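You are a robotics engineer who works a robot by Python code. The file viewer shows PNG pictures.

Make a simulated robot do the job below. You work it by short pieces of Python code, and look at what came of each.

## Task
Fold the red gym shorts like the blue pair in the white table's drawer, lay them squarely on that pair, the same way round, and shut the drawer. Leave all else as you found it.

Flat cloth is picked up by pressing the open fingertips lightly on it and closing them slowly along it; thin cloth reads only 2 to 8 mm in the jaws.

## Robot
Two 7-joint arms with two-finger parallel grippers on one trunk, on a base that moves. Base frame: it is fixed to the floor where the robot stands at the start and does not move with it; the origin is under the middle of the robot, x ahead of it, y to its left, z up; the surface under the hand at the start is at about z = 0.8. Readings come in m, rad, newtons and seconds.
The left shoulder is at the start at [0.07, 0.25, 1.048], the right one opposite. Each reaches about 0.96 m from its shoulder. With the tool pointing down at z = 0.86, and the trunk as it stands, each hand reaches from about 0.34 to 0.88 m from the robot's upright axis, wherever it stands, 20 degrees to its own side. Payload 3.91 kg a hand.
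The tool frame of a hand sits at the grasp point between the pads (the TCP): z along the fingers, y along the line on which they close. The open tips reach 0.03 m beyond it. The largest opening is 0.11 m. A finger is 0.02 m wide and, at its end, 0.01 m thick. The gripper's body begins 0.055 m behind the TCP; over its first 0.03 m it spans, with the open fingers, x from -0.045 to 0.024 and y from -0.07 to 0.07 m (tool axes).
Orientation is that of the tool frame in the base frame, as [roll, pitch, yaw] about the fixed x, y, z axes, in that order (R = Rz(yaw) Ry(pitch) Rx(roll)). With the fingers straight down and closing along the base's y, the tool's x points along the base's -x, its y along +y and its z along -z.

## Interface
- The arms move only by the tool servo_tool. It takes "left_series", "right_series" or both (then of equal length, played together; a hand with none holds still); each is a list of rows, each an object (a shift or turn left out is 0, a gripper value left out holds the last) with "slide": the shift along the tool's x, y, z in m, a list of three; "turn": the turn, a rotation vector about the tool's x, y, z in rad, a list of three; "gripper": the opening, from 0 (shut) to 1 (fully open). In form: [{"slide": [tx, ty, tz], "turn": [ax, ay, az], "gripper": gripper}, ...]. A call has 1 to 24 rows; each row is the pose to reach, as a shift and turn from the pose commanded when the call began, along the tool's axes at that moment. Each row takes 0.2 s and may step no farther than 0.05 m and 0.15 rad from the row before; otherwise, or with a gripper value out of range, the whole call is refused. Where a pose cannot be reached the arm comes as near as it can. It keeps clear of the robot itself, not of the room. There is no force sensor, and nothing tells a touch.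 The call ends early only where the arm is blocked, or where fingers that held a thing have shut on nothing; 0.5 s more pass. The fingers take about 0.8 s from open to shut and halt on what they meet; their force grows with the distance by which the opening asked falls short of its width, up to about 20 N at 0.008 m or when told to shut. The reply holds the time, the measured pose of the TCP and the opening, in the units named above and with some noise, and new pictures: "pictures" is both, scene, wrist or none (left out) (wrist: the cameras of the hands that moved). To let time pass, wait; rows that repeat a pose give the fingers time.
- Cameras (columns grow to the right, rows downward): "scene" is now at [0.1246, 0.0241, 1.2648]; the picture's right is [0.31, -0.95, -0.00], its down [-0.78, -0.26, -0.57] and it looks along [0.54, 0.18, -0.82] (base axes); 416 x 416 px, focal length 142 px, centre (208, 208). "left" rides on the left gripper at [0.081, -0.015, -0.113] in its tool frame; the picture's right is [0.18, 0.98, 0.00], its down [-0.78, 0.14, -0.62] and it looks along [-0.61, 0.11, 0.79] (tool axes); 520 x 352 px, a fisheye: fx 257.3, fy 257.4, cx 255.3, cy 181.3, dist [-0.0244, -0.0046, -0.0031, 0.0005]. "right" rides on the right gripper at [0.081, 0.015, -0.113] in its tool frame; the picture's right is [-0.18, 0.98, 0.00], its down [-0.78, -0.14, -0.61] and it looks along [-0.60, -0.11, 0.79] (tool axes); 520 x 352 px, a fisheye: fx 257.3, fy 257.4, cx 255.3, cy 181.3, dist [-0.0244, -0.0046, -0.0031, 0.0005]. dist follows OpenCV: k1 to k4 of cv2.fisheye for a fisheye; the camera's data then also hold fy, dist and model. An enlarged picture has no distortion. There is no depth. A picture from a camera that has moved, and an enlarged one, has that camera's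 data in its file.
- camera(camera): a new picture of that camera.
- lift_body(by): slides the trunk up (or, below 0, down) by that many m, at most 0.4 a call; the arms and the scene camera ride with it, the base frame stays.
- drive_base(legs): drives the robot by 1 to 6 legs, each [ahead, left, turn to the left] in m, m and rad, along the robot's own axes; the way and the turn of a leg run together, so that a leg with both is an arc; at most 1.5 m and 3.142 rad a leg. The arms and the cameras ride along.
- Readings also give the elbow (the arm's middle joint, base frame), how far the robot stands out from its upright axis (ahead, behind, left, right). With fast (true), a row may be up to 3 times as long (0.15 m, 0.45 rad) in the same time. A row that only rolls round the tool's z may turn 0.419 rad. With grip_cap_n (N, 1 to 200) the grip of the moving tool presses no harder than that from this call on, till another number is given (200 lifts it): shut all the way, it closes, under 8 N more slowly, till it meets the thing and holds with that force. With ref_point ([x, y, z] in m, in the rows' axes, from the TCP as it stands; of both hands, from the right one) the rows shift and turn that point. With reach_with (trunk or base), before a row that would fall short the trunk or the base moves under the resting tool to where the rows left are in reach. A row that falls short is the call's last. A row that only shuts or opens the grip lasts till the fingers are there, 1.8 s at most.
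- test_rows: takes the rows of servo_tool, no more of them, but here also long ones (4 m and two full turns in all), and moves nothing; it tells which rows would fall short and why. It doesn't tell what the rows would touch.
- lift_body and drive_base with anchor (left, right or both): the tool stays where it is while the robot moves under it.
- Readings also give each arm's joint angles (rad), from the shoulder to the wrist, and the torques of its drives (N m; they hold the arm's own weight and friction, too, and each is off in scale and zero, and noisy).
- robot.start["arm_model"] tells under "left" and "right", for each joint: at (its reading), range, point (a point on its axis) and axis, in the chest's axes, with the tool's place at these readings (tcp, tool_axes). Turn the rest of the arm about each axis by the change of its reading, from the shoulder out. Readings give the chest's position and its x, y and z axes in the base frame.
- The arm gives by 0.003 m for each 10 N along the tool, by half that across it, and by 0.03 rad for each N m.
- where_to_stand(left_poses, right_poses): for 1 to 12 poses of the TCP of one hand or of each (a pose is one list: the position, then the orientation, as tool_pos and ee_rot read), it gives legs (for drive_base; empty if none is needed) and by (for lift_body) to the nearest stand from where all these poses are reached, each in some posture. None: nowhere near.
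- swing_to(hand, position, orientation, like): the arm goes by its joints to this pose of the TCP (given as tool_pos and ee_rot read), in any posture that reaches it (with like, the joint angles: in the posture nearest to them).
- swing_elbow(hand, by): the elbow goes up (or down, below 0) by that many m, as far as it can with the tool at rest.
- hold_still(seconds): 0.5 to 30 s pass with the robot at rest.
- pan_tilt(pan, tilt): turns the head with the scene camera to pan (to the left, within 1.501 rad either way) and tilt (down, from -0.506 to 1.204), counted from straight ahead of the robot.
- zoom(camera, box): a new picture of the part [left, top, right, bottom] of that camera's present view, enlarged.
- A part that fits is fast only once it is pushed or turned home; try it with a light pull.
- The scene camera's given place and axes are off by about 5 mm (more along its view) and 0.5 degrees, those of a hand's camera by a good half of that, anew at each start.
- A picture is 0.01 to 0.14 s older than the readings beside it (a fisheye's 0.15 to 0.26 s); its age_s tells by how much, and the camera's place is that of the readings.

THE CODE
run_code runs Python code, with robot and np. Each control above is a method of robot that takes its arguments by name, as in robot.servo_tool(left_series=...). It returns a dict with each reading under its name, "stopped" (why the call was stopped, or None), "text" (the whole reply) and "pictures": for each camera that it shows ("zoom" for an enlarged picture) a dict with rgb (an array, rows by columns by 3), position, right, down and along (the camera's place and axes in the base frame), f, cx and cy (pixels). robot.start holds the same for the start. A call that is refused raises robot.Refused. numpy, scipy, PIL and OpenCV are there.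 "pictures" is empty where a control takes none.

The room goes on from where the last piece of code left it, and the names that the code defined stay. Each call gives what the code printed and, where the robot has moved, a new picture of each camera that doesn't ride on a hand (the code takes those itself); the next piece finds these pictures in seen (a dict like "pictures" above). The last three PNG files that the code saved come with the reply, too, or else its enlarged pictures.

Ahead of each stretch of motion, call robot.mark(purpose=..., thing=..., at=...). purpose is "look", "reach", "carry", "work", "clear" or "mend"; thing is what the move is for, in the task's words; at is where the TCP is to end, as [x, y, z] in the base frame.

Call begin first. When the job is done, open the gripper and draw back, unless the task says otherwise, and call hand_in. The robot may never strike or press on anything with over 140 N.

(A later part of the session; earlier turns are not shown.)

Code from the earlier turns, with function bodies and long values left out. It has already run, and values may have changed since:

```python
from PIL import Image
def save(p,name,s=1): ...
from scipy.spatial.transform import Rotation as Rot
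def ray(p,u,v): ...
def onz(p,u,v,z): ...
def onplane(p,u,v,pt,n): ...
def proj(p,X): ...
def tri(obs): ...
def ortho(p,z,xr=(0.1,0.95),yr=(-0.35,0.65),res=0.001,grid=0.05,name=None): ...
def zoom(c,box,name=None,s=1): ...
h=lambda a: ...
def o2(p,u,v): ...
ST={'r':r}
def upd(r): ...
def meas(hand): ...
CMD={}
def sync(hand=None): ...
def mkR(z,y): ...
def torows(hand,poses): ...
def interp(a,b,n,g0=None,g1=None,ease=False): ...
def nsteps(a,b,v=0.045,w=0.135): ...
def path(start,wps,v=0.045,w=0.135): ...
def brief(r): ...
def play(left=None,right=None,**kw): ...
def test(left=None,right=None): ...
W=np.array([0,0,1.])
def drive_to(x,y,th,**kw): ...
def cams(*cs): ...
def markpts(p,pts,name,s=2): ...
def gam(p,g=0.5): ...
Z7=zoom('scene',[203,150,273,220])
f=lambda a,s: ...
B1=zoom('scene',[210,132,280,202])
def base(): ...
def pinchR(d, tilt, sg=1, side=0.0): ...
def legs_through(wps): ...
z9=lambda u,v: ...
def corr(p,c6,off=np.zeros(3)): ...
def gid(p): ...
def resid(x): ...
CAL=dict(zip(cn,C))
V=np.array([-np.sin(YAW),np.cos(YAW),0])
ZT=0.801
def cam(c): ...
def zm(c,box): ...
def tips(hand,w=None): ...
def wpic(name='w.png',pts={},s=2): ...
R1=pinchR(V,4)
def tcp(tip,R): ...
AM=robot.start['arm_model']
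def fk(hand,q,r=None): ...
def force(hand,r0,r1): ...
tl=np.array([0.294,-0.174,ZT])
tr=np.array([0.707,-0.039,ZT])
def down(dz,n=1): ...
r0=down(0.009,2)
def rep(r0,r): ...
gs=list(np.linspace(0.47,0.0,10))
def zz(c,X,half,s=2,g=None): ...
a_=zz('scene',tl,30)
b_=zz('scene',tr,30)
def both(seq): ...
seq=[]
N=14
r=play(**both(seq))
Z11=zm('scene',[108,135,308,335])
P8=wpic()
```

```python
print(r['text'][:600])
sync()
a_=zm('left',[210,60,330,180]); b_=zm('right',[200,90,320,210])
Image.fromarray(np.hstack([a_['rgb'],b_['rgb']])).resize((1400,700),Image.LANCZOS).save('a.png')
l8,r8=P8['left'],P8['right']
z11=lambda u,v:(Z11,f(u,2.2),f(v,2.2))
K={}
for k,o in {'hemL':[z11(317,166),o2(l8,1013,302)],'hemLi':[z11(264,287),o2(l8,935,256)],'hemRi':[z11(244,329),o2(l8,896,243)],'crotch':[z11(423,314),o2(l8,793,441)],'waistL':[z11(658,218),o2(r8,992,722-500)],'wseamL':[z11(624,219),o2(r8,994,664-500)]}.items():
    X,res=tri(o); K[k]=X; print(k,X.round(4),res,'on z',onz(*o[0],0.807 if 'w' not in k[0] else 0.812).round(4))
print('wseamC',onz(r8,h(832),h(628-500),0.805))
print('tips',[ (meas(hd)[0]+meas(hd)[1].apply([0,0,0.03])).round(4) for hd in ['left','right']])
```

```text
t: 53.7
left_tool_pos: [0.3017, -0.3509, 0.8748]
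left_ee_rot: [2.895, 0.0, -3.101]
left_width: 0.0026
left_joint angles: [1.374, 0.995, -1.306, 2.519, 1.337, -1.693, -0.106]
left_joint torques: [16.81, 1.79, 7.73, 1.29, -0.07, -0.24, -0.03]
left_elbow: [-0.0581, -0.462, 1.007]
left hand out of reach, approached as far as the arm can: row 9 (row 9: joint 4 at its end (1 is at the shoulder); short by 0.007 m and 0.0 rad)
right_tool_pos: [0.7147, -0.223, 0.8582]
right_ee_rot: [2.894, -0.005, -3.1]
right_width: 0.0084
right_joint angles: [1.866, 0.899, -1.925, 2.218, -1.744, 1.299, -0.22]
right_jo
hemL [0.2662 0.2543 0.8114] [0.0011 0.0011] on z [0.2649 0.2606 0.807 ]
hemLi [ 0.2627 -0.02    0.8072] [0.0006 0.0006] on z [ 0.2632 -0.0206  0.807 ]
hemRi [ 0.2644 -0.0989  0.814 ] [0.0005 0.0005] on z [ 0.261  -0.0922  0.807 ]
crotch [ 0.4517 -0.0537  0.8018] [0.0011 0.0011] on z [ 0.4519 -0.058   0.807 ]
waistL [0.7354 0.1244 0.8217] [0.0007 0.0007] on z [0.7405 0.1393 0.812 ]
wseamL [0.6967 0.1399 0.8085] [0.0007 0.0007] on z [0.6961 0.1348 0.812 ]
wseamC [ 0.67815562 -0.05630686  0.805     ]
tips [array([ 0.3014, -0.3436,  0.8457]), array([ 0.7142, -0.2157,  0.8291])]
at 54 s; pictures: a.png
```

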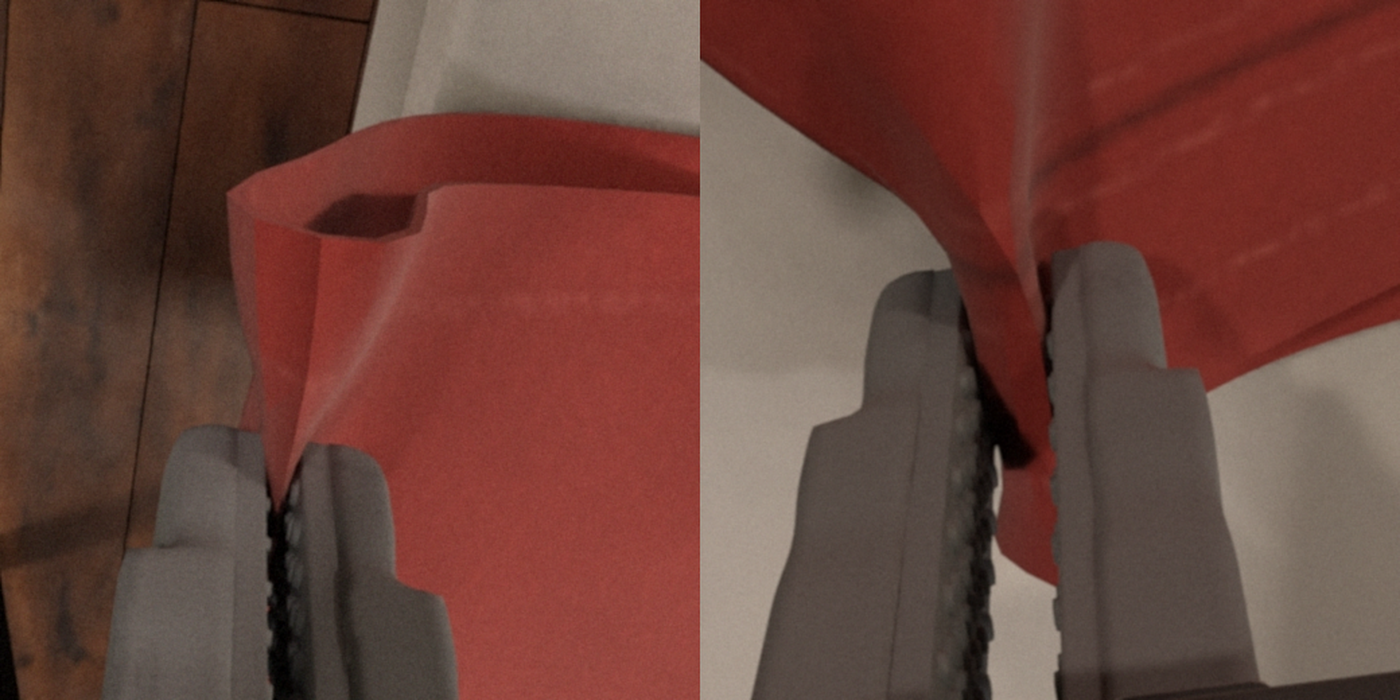

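```python
def play(left=None,right=None,check=True,**kw):
    n=max(len(left or []),len(right or []))
    seqs={}
    for hd,s in (('left',left),('right',right)):
        if s: seqs[hd]=list(s)+[s[-1]]*(n-len(s))
    i=0; nch=int(np.ceil(n/24)); ch=int(np.ceil(n/nch))
    while i<n:
        args={hd+'_series':torows(hd,s[i:i+ch]) for hd,s in seqs.items()}
        if check:
            tx=robot.test_rows(**args)['text']
            if 'every row is in reach' not in tx or 'short' in tx: raise RuntimeError('not played: '+tx)
        r=upd(robot.servo_tool(**args,**kw))
        for hd,s in seqs.items():
            q=s[i:i+ch][-1]; CMD[hd]=(np.array(q[0],float),q[1])
        if r['stopped'] or 'out of reach' in r['text']:
            print('STOPPED',r['text']); 
            for hd in seqs: sync(hd)
            return r
        i+=ch
    return r
def tip(hd,cmd=True):
    p,R=CMD[hd] if cmd else meas(hd); return p+R.apply([0,0,0.03])
yc=-0.056; zc=0.806
a0,b0=tip('left'),tip('right')
thl=np.arctan2(a0[2]-zc,yc-a0[1]); thr=np.arctan2(b0[2]-zc,yc-b0[1])
rl_=np.hypot(a0[2]-zc,yc-a0[1]); rr_=np.hypot(b0[2]-zc,yc-b0[1]); print(thl,thr,rl_,rr_)
Yv=np.array([0,1.,0]); Xv=np.array([1.,0,0])
seq=[]; N=16
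for i in range(1,N+1):
    t=i/N; e_=0.5*t+0.5*(3*t*t-2*t**3)
    A_=thl+(np.radians(95)-thl)*e_; B_=thr+(np.radians(95)-thr)*e_
    ka=1-0.04*e_; kb=1-0.05*e_
    pa=np.array([a0[0]+0.002*e_,yc-rl_*ka*np.cos(A_),zc+rl_*ka*np.sin(A_)]); pb=np.array([b0[0]-0.001*e_,yc-rr_*kb*np.cos(B_),zc+rr_*kb*np.sin(B_)])
    Rt=pinchR(V,13*(1-e_**2))
    seq.append((pa,Rt,pb,Rt,None))
robot.mark(purpose="work",thing="red gym shorts",at=list(map(float,tcp(seq[-1][0],seq[-1][1]))))
r=play(**both(seq)); brief(r)
Z12=zm('scene',[108,95,308,295]); save(Z12,'a.png',2.2)
P9=wpic()
```

```text
0.13720568784838091 0.14377844065415932 0.2903113285749119 0.16132488607834913
t 58.2 stopped None
left [0.303, -0.0309, 1.1131] [-3.138, 0.0, -3.098] w 0.0026 q [1.974, 0.41, -1.606, 1.033, 1.829, -1.866, -0.927] tq [30.96, -1.26, 9.19, -1.06, 0.01, -0.12, 0.01] elb [0.1191, -0.3378, 1.1939]
right [0.7124, -0.0423, 0.9889] [3.135, 0.009, -3.102] w 0.0084 q [1.929, 0.595, -1.794, 1.391, -1.293, 1.606, -0.791] tq [23.41, -3.43, 8.75, -2.83, -0.07, 0.15, -0.01] elb [0.969, -0.3151, 1.1629]
base [0.5316, -0.7307, 1.623] chest [0.5321, -0.7261, 1.0469]
at 59 s; pictures: scene, a.png, w.png
```

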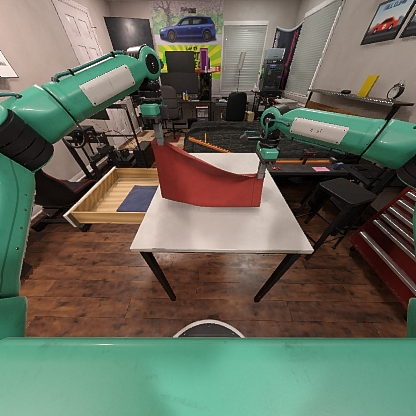

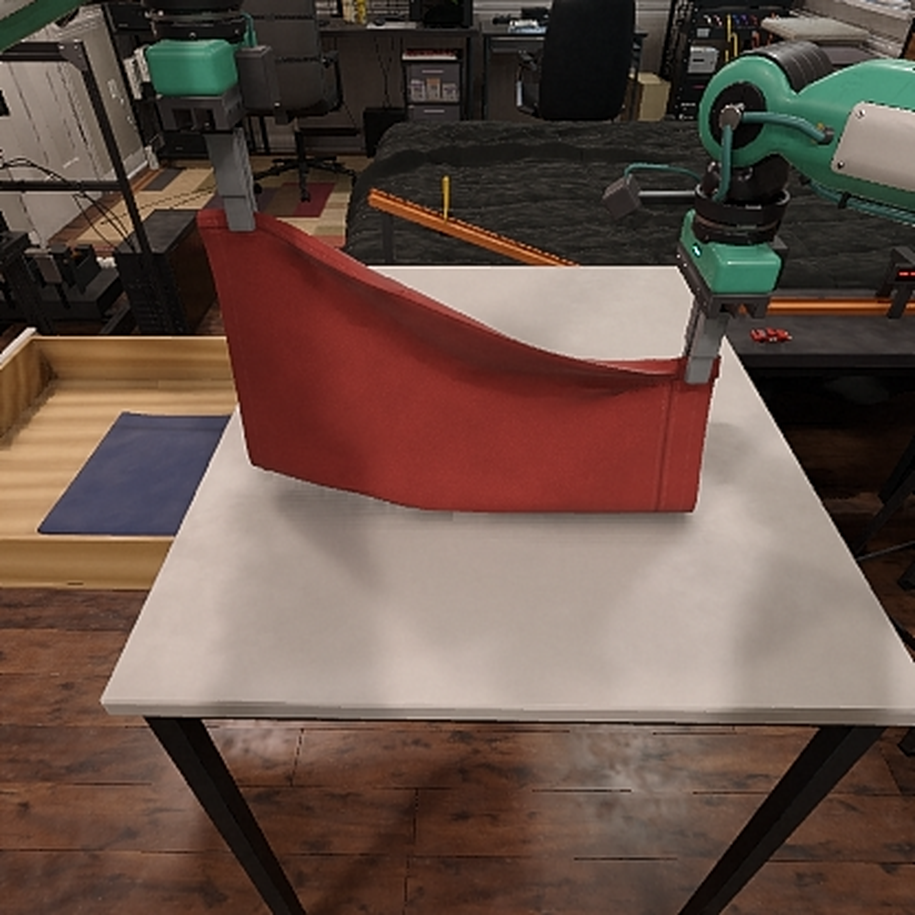

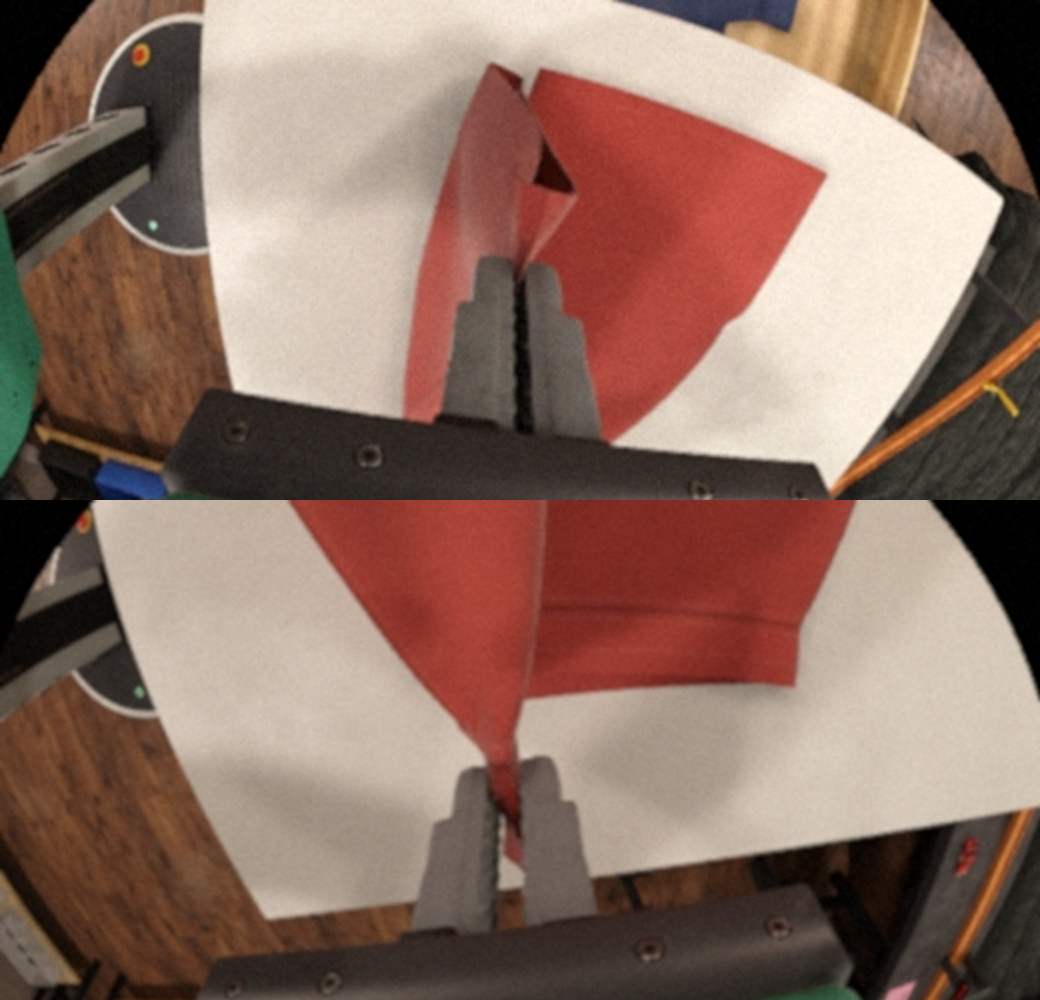

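```python
r=drive_to(0.55,-0.475,np.pi/2+0.02,anchor='both'); brief(r)
Z13=zm('scene',[88,90,328,330]); save(Z13,'a.png',2.2)
P10=wpic()
l_,r_=P10['left'],P10['right']
```

```text
t 66.0 stopped None
left [0.3023, -0.0327, 1.1136] [-3.136, -0.002, -3.098] w 0.0026 q [2.105, 0.908, -1.491, 1.983, 2.094, -1.881, -0.375] tq [18.94, -5.58, 8.88, -3.42, 0.0, -0.16, -0.06] elb [-0.009, -0.195, 1.1831]
right [0.7127, -0.0447, 0.9893] [3.14, 0.009, -3.1] w 0.0084 q [2.061, 0.815, -1.724, 2.197, -1.187, 1.555, -0.239] tq [16.98, -4.56, 8.27, -3.53, -0.1, 0.16, 0.0] elb [1.0701, -0.14, 1.1819]
base [0.5474, -0.48, 1.595] chest [0.5497, -0.474, 1.0484]
at 67 s; pictures: scene, a.png, w.png
```

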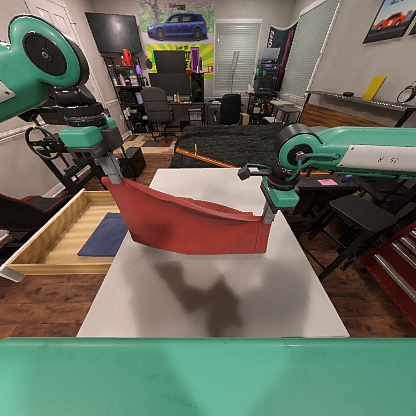

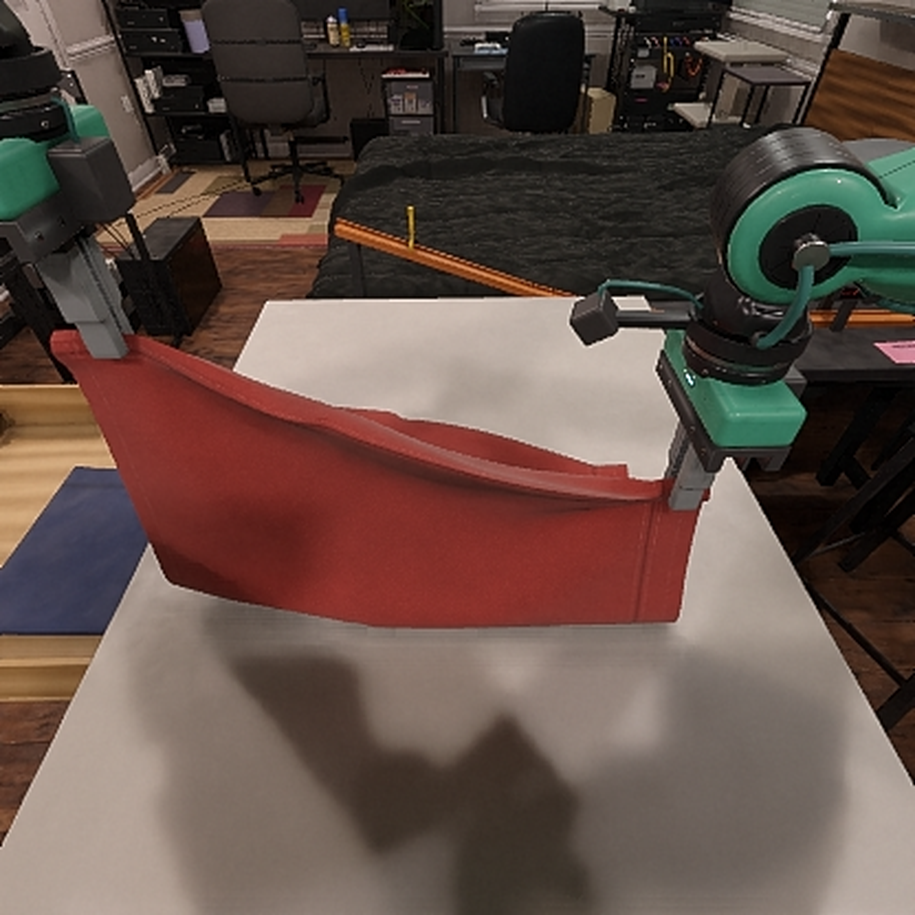

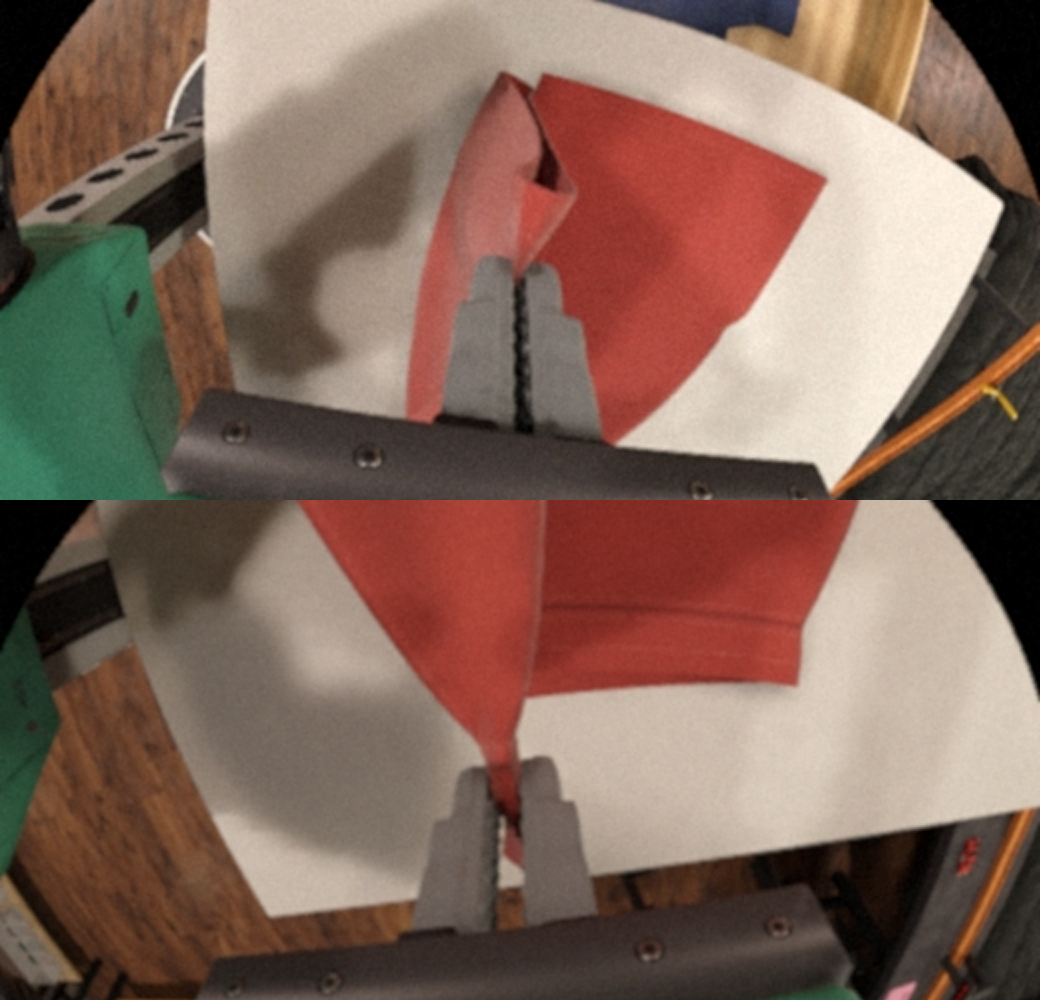

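```python
print('hemL',onz(l_,h(828),h(180),0.809),'hemLi',onz(l_,h(542),h(74),0.807),'waistL',onz(r_,h(797),h(185),0.818),'wseamL',onz(r_,h(802),h(126),0.81))
a0,b0=tip('left'),tip('right')
a1=np.array([0.301,0.222,0.835]); b1=np.array([0.712,0.098,0.830])
def bez(p0,p1,p2,t): return (1-t)**2*p0+2*t*(1-t)*p1+t*t*p2
def mid(p0,p2,k): 
    m=(p0+p2)/2; corner=np.array([m[0],p2[1],p0[2]]); return m+(corner-m)*k
seq=[]; N=16
for i in range(1,N+1):
    t=i/N; e_=0.4*t+0.6*(3*t*t-2*t**3)
    seq.append((bez(a0,mid(a0,a1,0.45),a1,e_),pinchR(Yv,-22*e_),bez(b0,mid(b0,b1,0.45),b1,e_),pinchR(Yv,-35*e_),None))
for s_ in seq[::3]: print(np.hypot(s_[0][1]-yc,s_[0][2]-zc).round(3),np.hypot(s_[2][1]-yc,s_[2][2]-zc).round(3),np.linalg.norm(s_[0]-s_[2]).round(3))
print(test(**both(seq)))
```

```text
hemL [0.26632883 0.26224279 0.809     ] hemLi [ 0.26195468 -0.02030443  0.807     ] waistL [0.7358915  0.13227664 0.818     ] wseamL [0.69807078 0.13793933 0.81      ]
0.275 0.152 0.429
0.263 0.146 0.427
0.255 0.143 0.426
0.258 0.145 0.426
0.268 0.15 0.428
0.28 0.156 0.429
every row is in reach
at 68 s; pictures: scene
```

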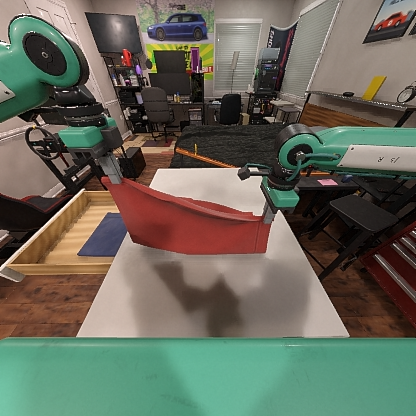

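```python
robot.mark(purpose="work",thing="red gym shorts",at=list(map(float,tcp(seq[-1][0],seq[-1][1]))))
r=play(**both(seq)); brief(r)
Z14=zm('scene',[118,130,298,310]); save(Z14,'a.png',2.2)
ortho(Z14,0.81,xr=(0.15,0.85),yr=(-0.2,0.35),res=0.0008,name='c.png')
P11=wpic()
```

```text
t 71.7 stopped None
left [0.301, 0.2337, 0.8627] [-2.761, 0.002, -3.142] w 0.0026 q [1.639, 0.398, -1.752, 0.894, 1.888, -1.824, -1.093] tq [32.87, -0.14, 7.8, -0.28, 0.15, -0.54, -0.01] elb [0.154, -0.04, 1.0699]
right [0.7123, 0.1156, 0.8546] [-2.529, 0.0, -3.141] w 0.0072 q [1.677, 0.504, -1.843, 1.339, -0.981, 1.794, -0.735] tq [24.48, -1.53, 8.55, -0.15, 0.47, 0.3, 0.1] elb [0.9669, -0.0409, 1.0819]
base [0.5474, -0.4801, 1.595] chest [0.5495, -0.4722, 1.0484]
at 72 s; pictures: scene, a.png, c.png, w.png
```

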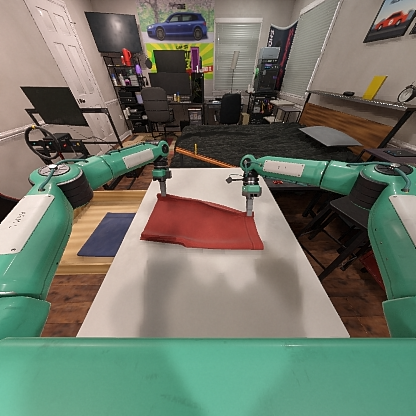

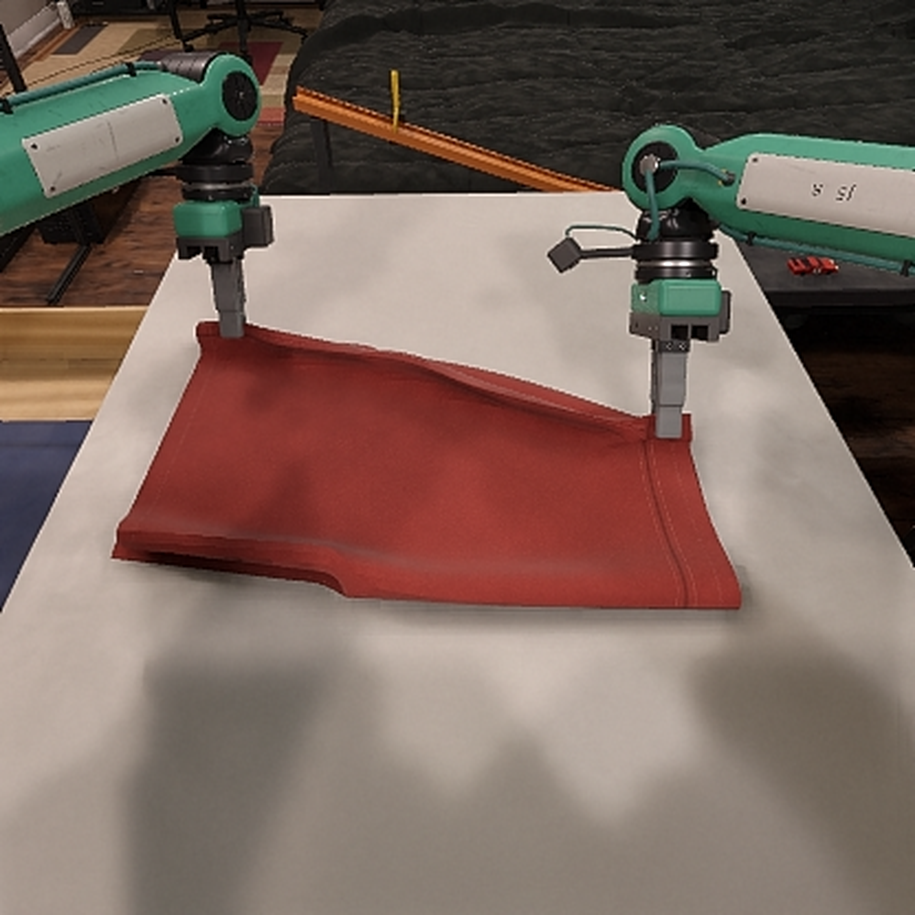

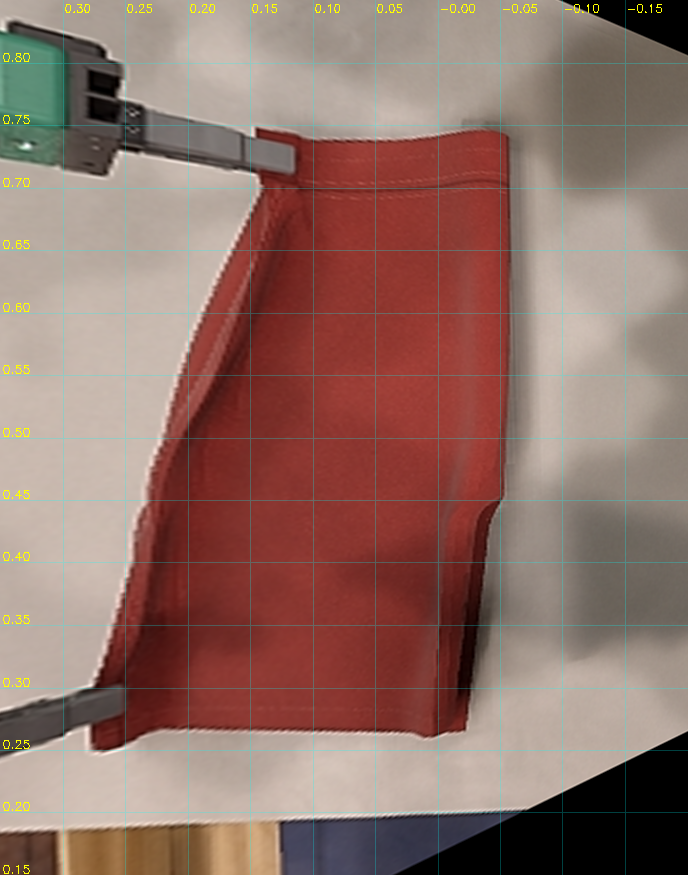

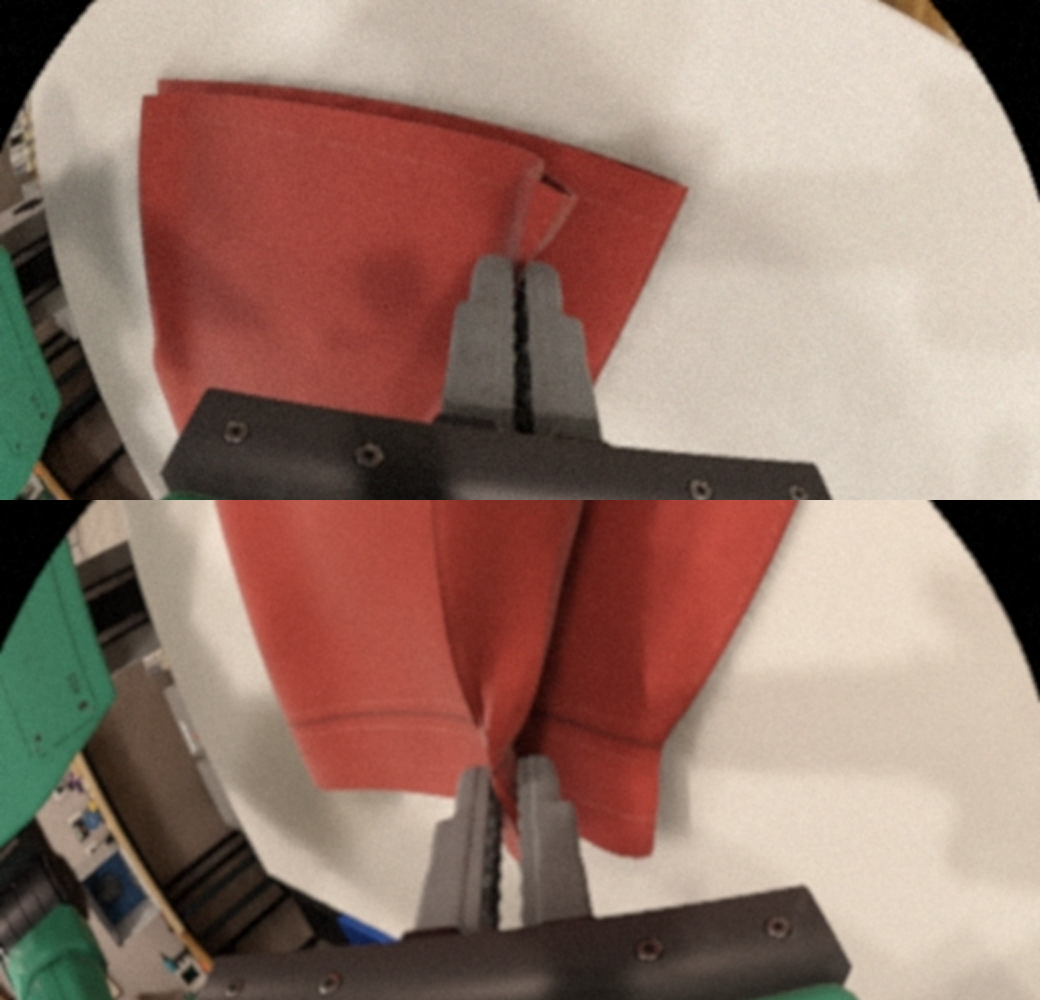

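```python
Ra,Rb=CMD['left'][1],CMD['right'][1]
a2=np.array([0.299,0.228,0.823]); b2=np.array([0.712,0.102,0.824])
robot.mark(purpose="work",thing="red gym shorts",at=list(map(float,tcp(a2,Ra))))
r=play(**both([((a1+a2)/2,Ra,(b1+b2)/2,Rb,None),(a2,Ra,b2,Rb,None)]))
seq=[]
for dy,dz,g_ in [(0.001,0.002,0.14),(0.003,0.005,0.26),(0.006,0.010,0.36),(0.014,0.020,0.42),(0.024,0.04,0.45),(0.026,0.07,0.5),(0.02,0.10,0.5)]:
    seq.append((a2+dy*Yv+dz*W,Ra,b2+dy*Yv+dz*W,Rb,g_))
robot.mark(purpose="clear",thing="red gym shorts",at=list(map(float,tcp(seq[-1][0],Ra))))
r=play(**both(seq)); brief(r)
Z15=zm('scene',[118,130,298,310]); save(Z15,'a.png',2.2)
ortho(Z15,0.81,xr=(0.15,0.85),yr=(-0.2,0.35),res=0.0008,name='c.png')
P12=wpic()
```

```text
t 74.9 stopped None
left [0.2984, 0.2602, 0.9514] [-2.756, 0.005, -3.142] w 0.0551 q [1.74, 0.281, -1.761, 0.639, 1.915, -1.974, -1.215] tq [33.62, -0.92, 5.98, -1.11, 0.12, -0.53, -0.05] elb [0.198, -0.03, 1.1099]
right [0.712, 0.1394, 0.9487] [-2.531, -0.002, 3.14] w 0.0554 q [1.85, 0.445, -1.913, 1.222, -0.84, 1.901, -0.785] tq [25.93, -2.47, 8.34, -2.36, 0.52, 0.52, 0.11] elb [0.9459, -0.042, 1.144]
base [0.5474, -0.4802, 1.595] chest [0.5496, -0.4726, 1.0485]
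at 75 s; pictures: scene, a.png, c.png, w.png
```

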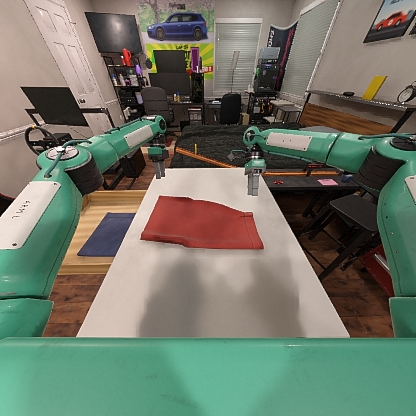

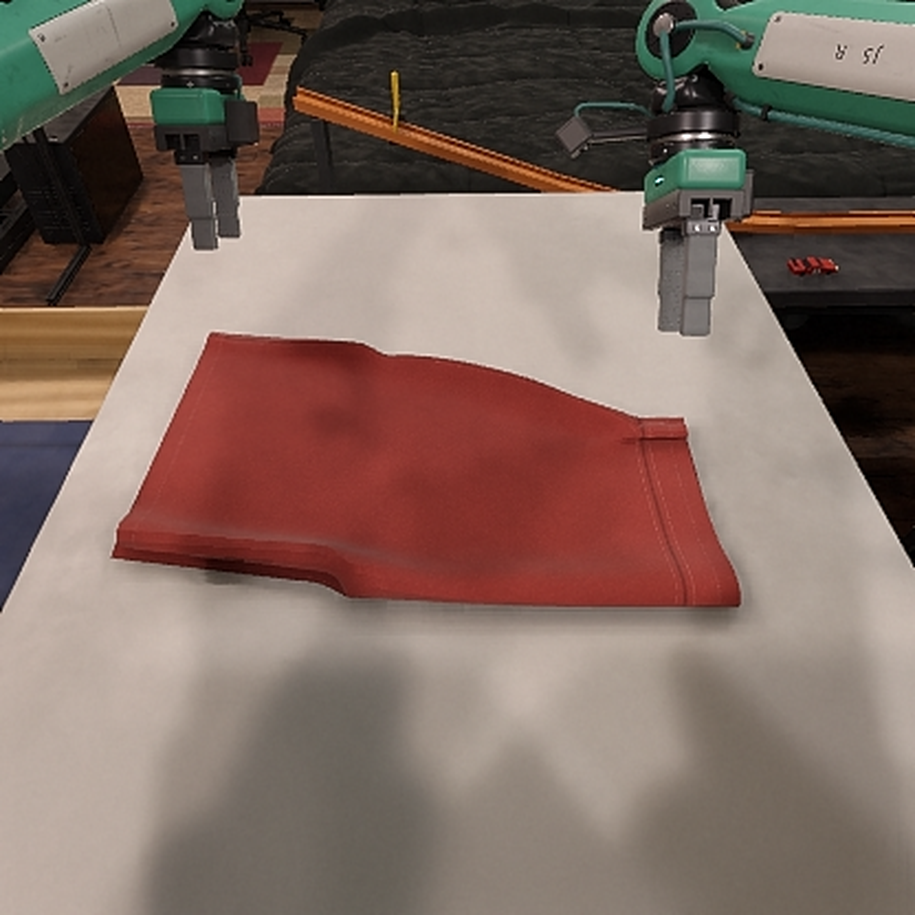

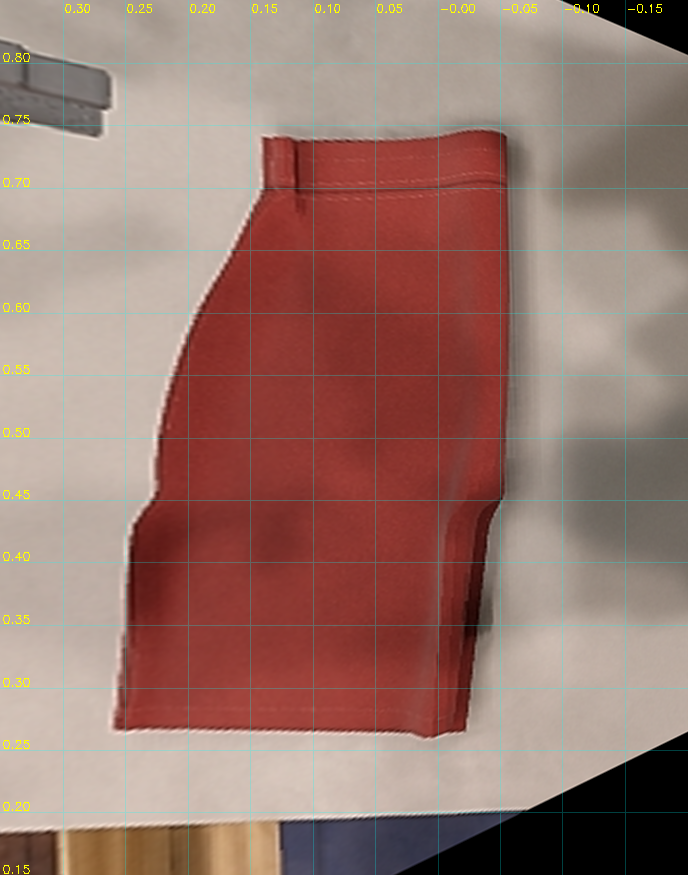

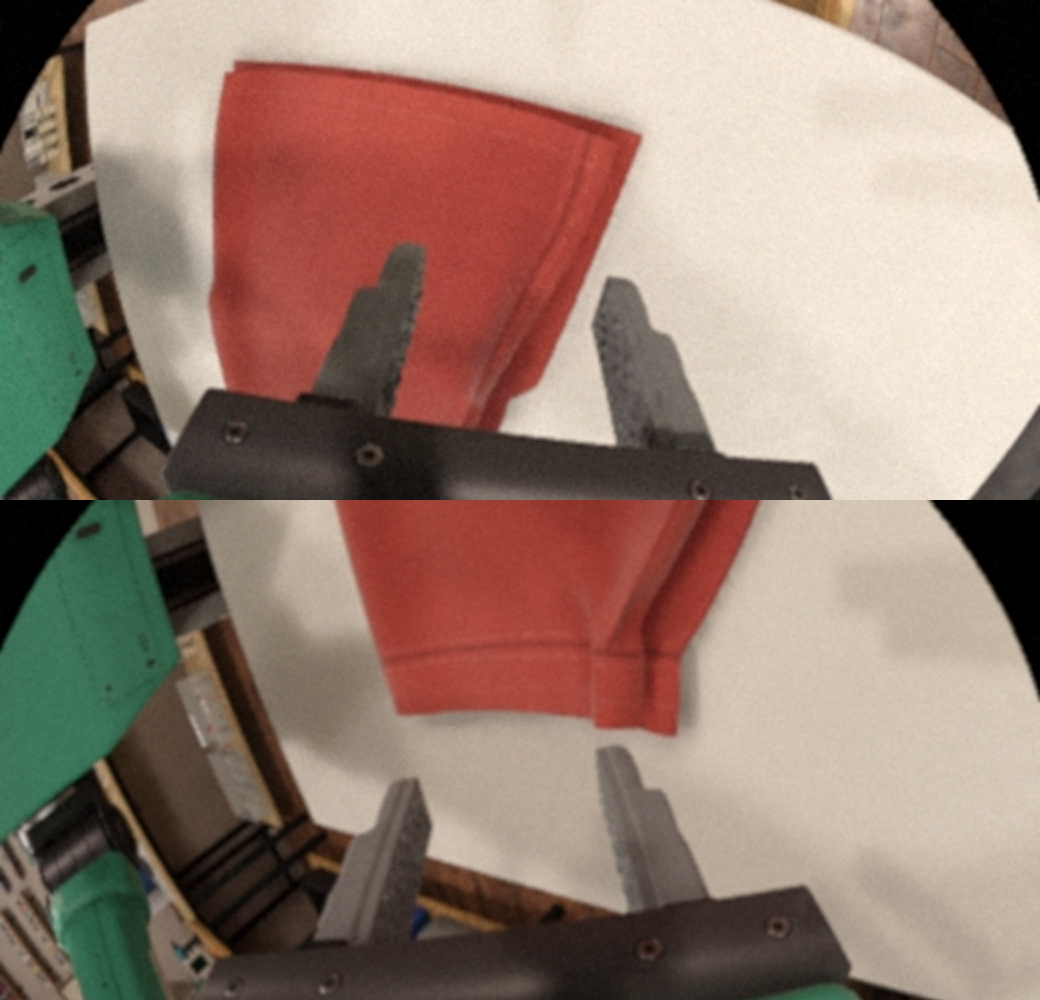

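```python
A1=zm('right',[270,30,370,130]); A2=zm('left',[225,50,375,200]); A3=zm('scene',[218,190,278,250])
save(A1,'a.png',1.7); save(A2,'b.png',1.7); save(A3,'c.png',2.1)
```

```text
at 75 s; pictures: a.png, b.png, c.png
```

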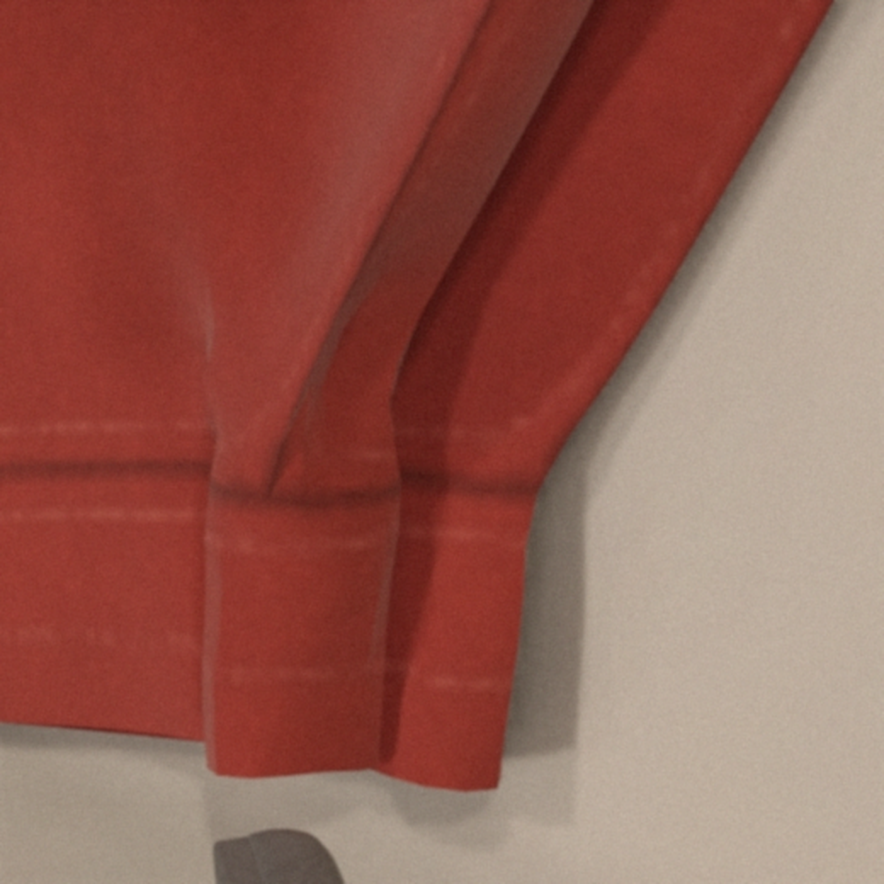

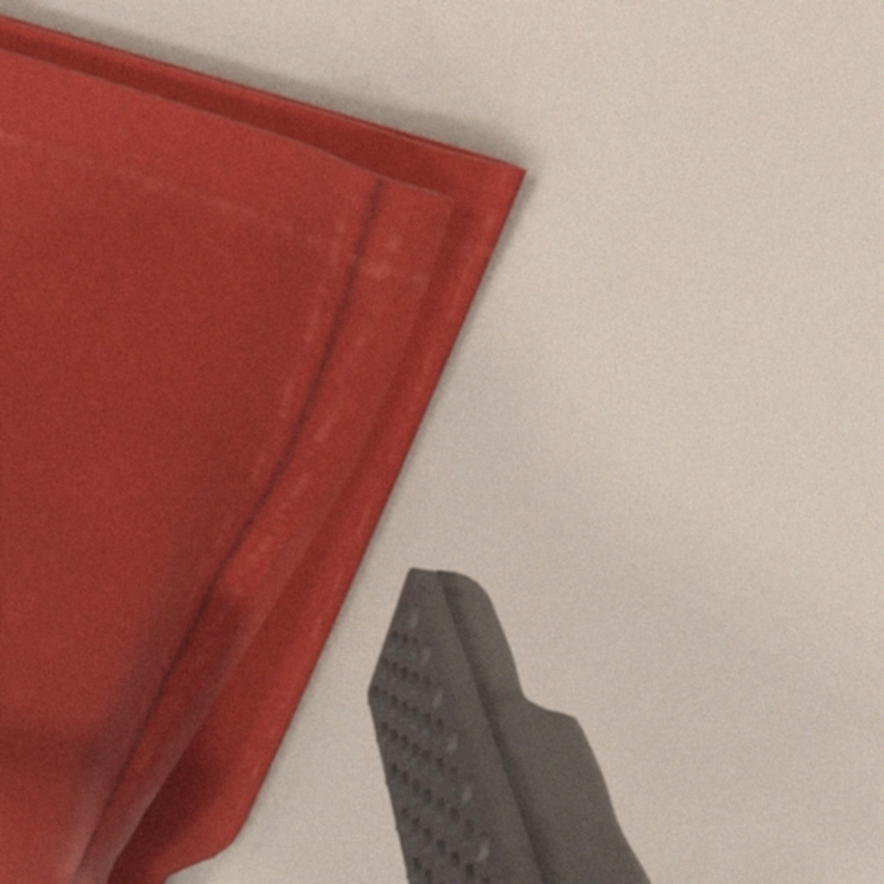

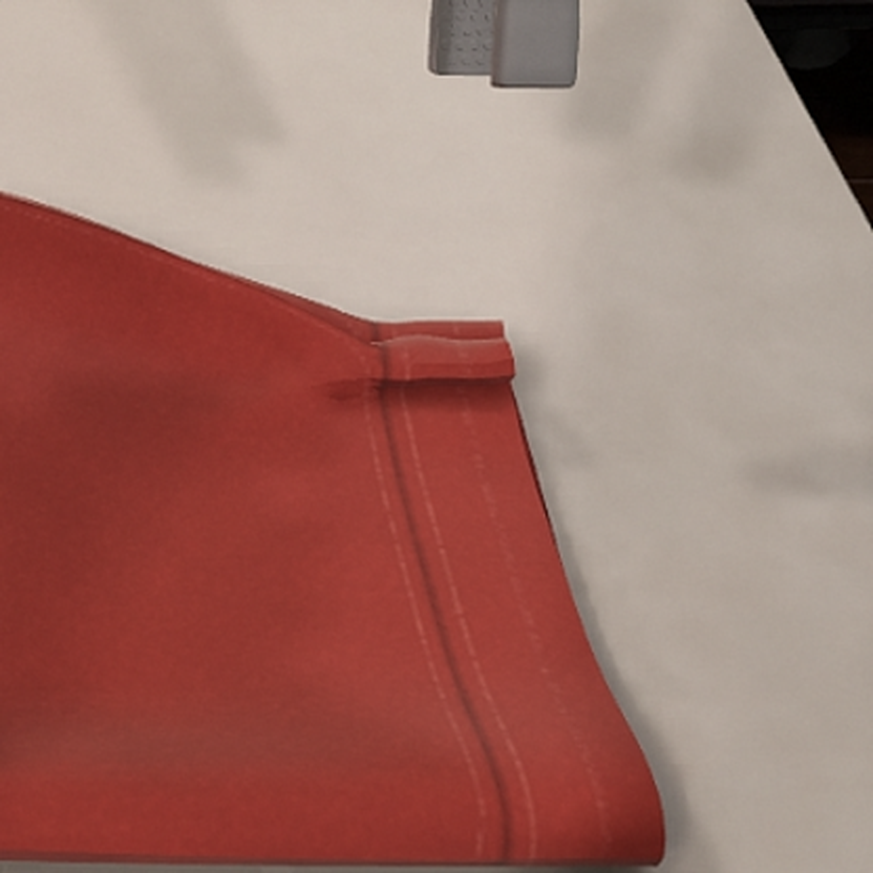

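```python
B1c=corr(B1,CAL['scene']); Z7c=corr(Z7,CAL['scene'])
Bs=zm('scene',[60,185,160,285]); save(gam(Bs,0.6),'a.png',2.2)
for sp,lean in [((-0.03,0.105),0),((-0.03,0.08),0),((-0.03,0.08),8),((-0.025,0.08),12),((-0.025,0.08),18)]:
    Ls=[];Rs=[]
    for x,z,tilt in [(0.72,0.93,4),(0.72,0.803,4),(0.63,0.98,15),(0.46,1.04,0),(0.33,0.95,-15),(0.228,0.84,-30)]:
        Ra=pinchR(-Xv,tilt,1,-lean); Rb=pinchR(-Xv,tilt,-1,lean)
        Ls.append((tcp([x,sp[0],z],Ra),Ra)); Rs.append((tcp([x,sp[1],z],Rb),Rb))
    print(sp,lean,Ra.as_matrix()[:,0].round(2),Ra.as_matrix()[:,2].round(2),Rb.as_matrix()[:,0].round(2),Rb.as_matrix()[:,2].round(2))
    print(test(left=Ls,right=Rs))
```

```text
(-0.03, 0.105) 0 [ 0. -1.  0.] [ 0.5   0.   -0.87] [0. 1. 0.] [ 0.5   0.   -0.87]
right hand would fall short: row 5, 6 (row 5: the arm would meet the robot's body; short by 0.03 m and 0.052 rad; no clear posture reaches the last pose from here; it does with the base 0.0 m ahead and 0.2 to the left; with reach_with the robot looks for a place from which the rows are in reach)
(-0.03, 0.08) 0 [ 0. -1.  0.] [ 0.5   0.   -0.87] [0. 1. 0.] [ 0.5   0.   -0.87]
right hand would fall short: row 5, 6 (row 5: the arm would meet the robot's body; short by 0.019 m and 0.035 rad; no clear posture reaches the last pose from here; it does with the base 0.0 m ahead and 0.2 to the left; with reach_with the robot looks for a place from which the rows are in reach)
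(-0.03, 0.08) 8 [ 0.07 -0.99 -0.12] [ 0.5   0.14 -0.86] [ 0.07  0.99 -0.12] [ 0.5  -0.14 -0.86]
right hand would fall short: row 5, 6 (row 5: the arm would meet the robot's body; short by 0.03 m and 0.052 rad; no clear posture reaches the last pose from here; it does with the base 0.0 m ahead and 0.2 to the left; with reach_with the robot looks for a place from which the rows are in reach)
(-0.025, 0.08) 12 [ 0.1  -0.98 -0.18] [ 0.49  0.21 -0.85] [ 0.1   0.98 -0.18] [ 0.49 -0.21 -0.85]
right hand would fall short: row 5, 6 (row 5: the arm would meet the robot's body; short by 0.035 m and 0.052 rad; no clear posture reaches the last pose from here; it does with the base 0.0 m ahead and 0.2 to the left; with reach_with the robot looks for a place from which the rows are in reach)
(-0.025, 0.08) 18 [ 0.15 -0.95 -0.27] [ 0.48  0.31 -0.82] [ 0.15  0.95 -0.27] [ 0.48 -0.31 -0.82]
right hand would fall short: row 5, 6 (row 5: the arm would meet the robot's body; short by 0.041 m and 0.07 rad; no clear posture reaches the last pose from here; it does with the base 0.141 m ahead and 0.141 to the left; with reach_with the robot looks for a place from which the rows are in reach)
at 75 s; pictures: scene, a.png
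```

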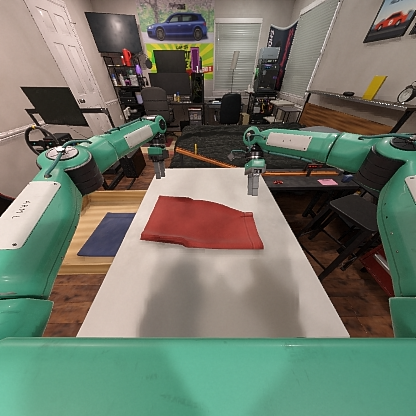

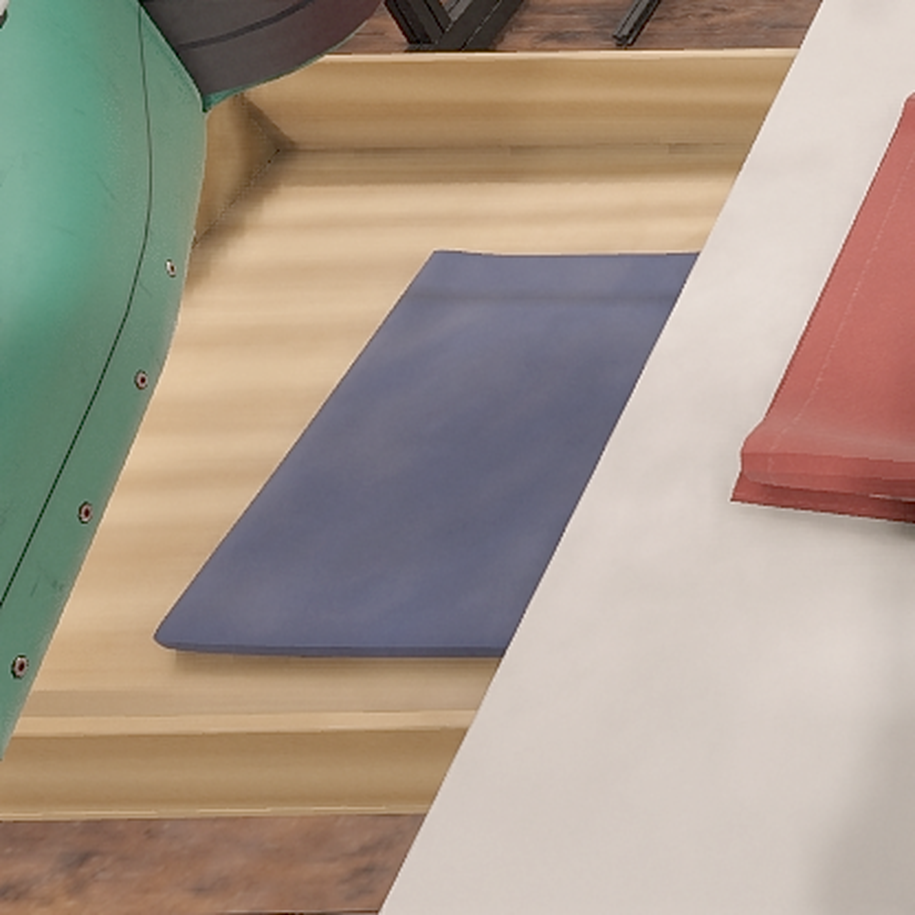

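```python
def test_at(bp,left=None,right=None):
    x0,y0,t0=ST['r']['robot x, y, heading']
    Rz=Rot.from_rotvec([0,0,t0-bp[2]])
    T=lambda s:[(Rz.apply(np.array(q[0])-[bp[0],bp[1],0])+[x0,y0,0],Rz*q[1]) for q in s] if s else None
    return test(left=T(left),right=T(right))
for bp in [(0.58,-0.48,1.95),(0.58,-0.48,2.1),(0.55,-0.48,2.25)]:
  for sp,lean in [((-0.03,0.085),5)]:
    Ls=[];Rs=[]
    for x,z,tilt in [(0.72,0.93,4),(0.72,0.803,4),(0.63,0.98,15),(0.46,1.04,0),(0.33,0.95,-15),(0.228,0.84,-35)]:
        Ra=pinchR(-Xv,tilt,1,-lean); Rb=pinchR(-Xv,tilt,-1,lean)
        Ls.append((tcp([x,sp[0],z],Ra),Ra)); Rs.append((tcp([x,sp[1],z],Rb),Rb))
    print(bp,test_at(bp,left=Ls,right=Rs))
# does test_rows see hand against hand?
Ra=pinchR(-Xv,0,1,0); Rb=pinchR(-Xv,0,-1,0)
for d in (0.02,0.08,0.1,0.115,0.13):
    print(d,test_at((0.58,-0.48,2.1),left=[(tcp([0.5,-0.03,0.9],Ra),Ra)],right=[(tcp([0.5,-0.03+d,0.9],Rb),Rb)]))
b,fw,lf=base()
pts=[b+0.15*fw+s*0.17*lf+z*W for s in (-1,1) for z in (0.8,0.85,0.9,0.95,1.0,1.05,1.1,1.15)]
markpts(P10['left'],pts,'a.png'); markpts(P12['right'],pts,'b.png')
```

```text
(0.58, -0.48, 1.95) left hand would fall short: row 1, 2 (row 1: the arm would meet the robot's body; short by 0.033 m and 0.07 rad; another posture of the arm reaches the last pose; with reach_with the robot looks for a place from which the rows are in reach)
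right hand would fall short: row 6 (row 6: joint 2, 6 at its end (1 is at the shoulder); short by 0.049 m and 0.122 rad; no clear posture reaches the last pose from here; it does with the base 0.071 m ahead and 0.071 to the left; it does with the tool turned by [0.436, 0.227, 0.192] rad about the base axes; with reach_with the robot looks for a place from which the rows are in reach)
(0.58, -0.48, 2.1) left hand would fall short: row 1, 2, 3 (row 1: the arm would meet the robot's body; short by 0.092 m and 0.14 rad; another posture of the arm reaches the last pose; with reach_with the robot looks for a place from which the rows are in reach)
(0.55, -0.48, 2.25) left hand would fall short: row 1, 2, 3, 4 (row 1: the arm would meet the robot's body; short by 0.169 m and 0.209 rad; another posture of the arm reaches the last pose; with reach_with the robot looks for a place from which the rows are in reach)
0.02 left hand would fall short: row 1 (row 1: the arm would meet the other arm; short by 0.074 m and 0.175 rad; another posture of the arm reaches the last pose; with reach_with the robot looks for a place from which the rows are in reach)
right hand would fall short: row 1 (row 1: the arm would meet the other arm; short by 0.019 m and 0.244 rad; another posture of the arm reaches the last pose; with reach_with the robot looks for a place from which the rows are in reach)
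0.08 every row is in reach
0.1 every row is in reach
0.115 every row is in reach
0.13 every row is in reach
at 75 s; pictures: scene, a.png, b.png
```

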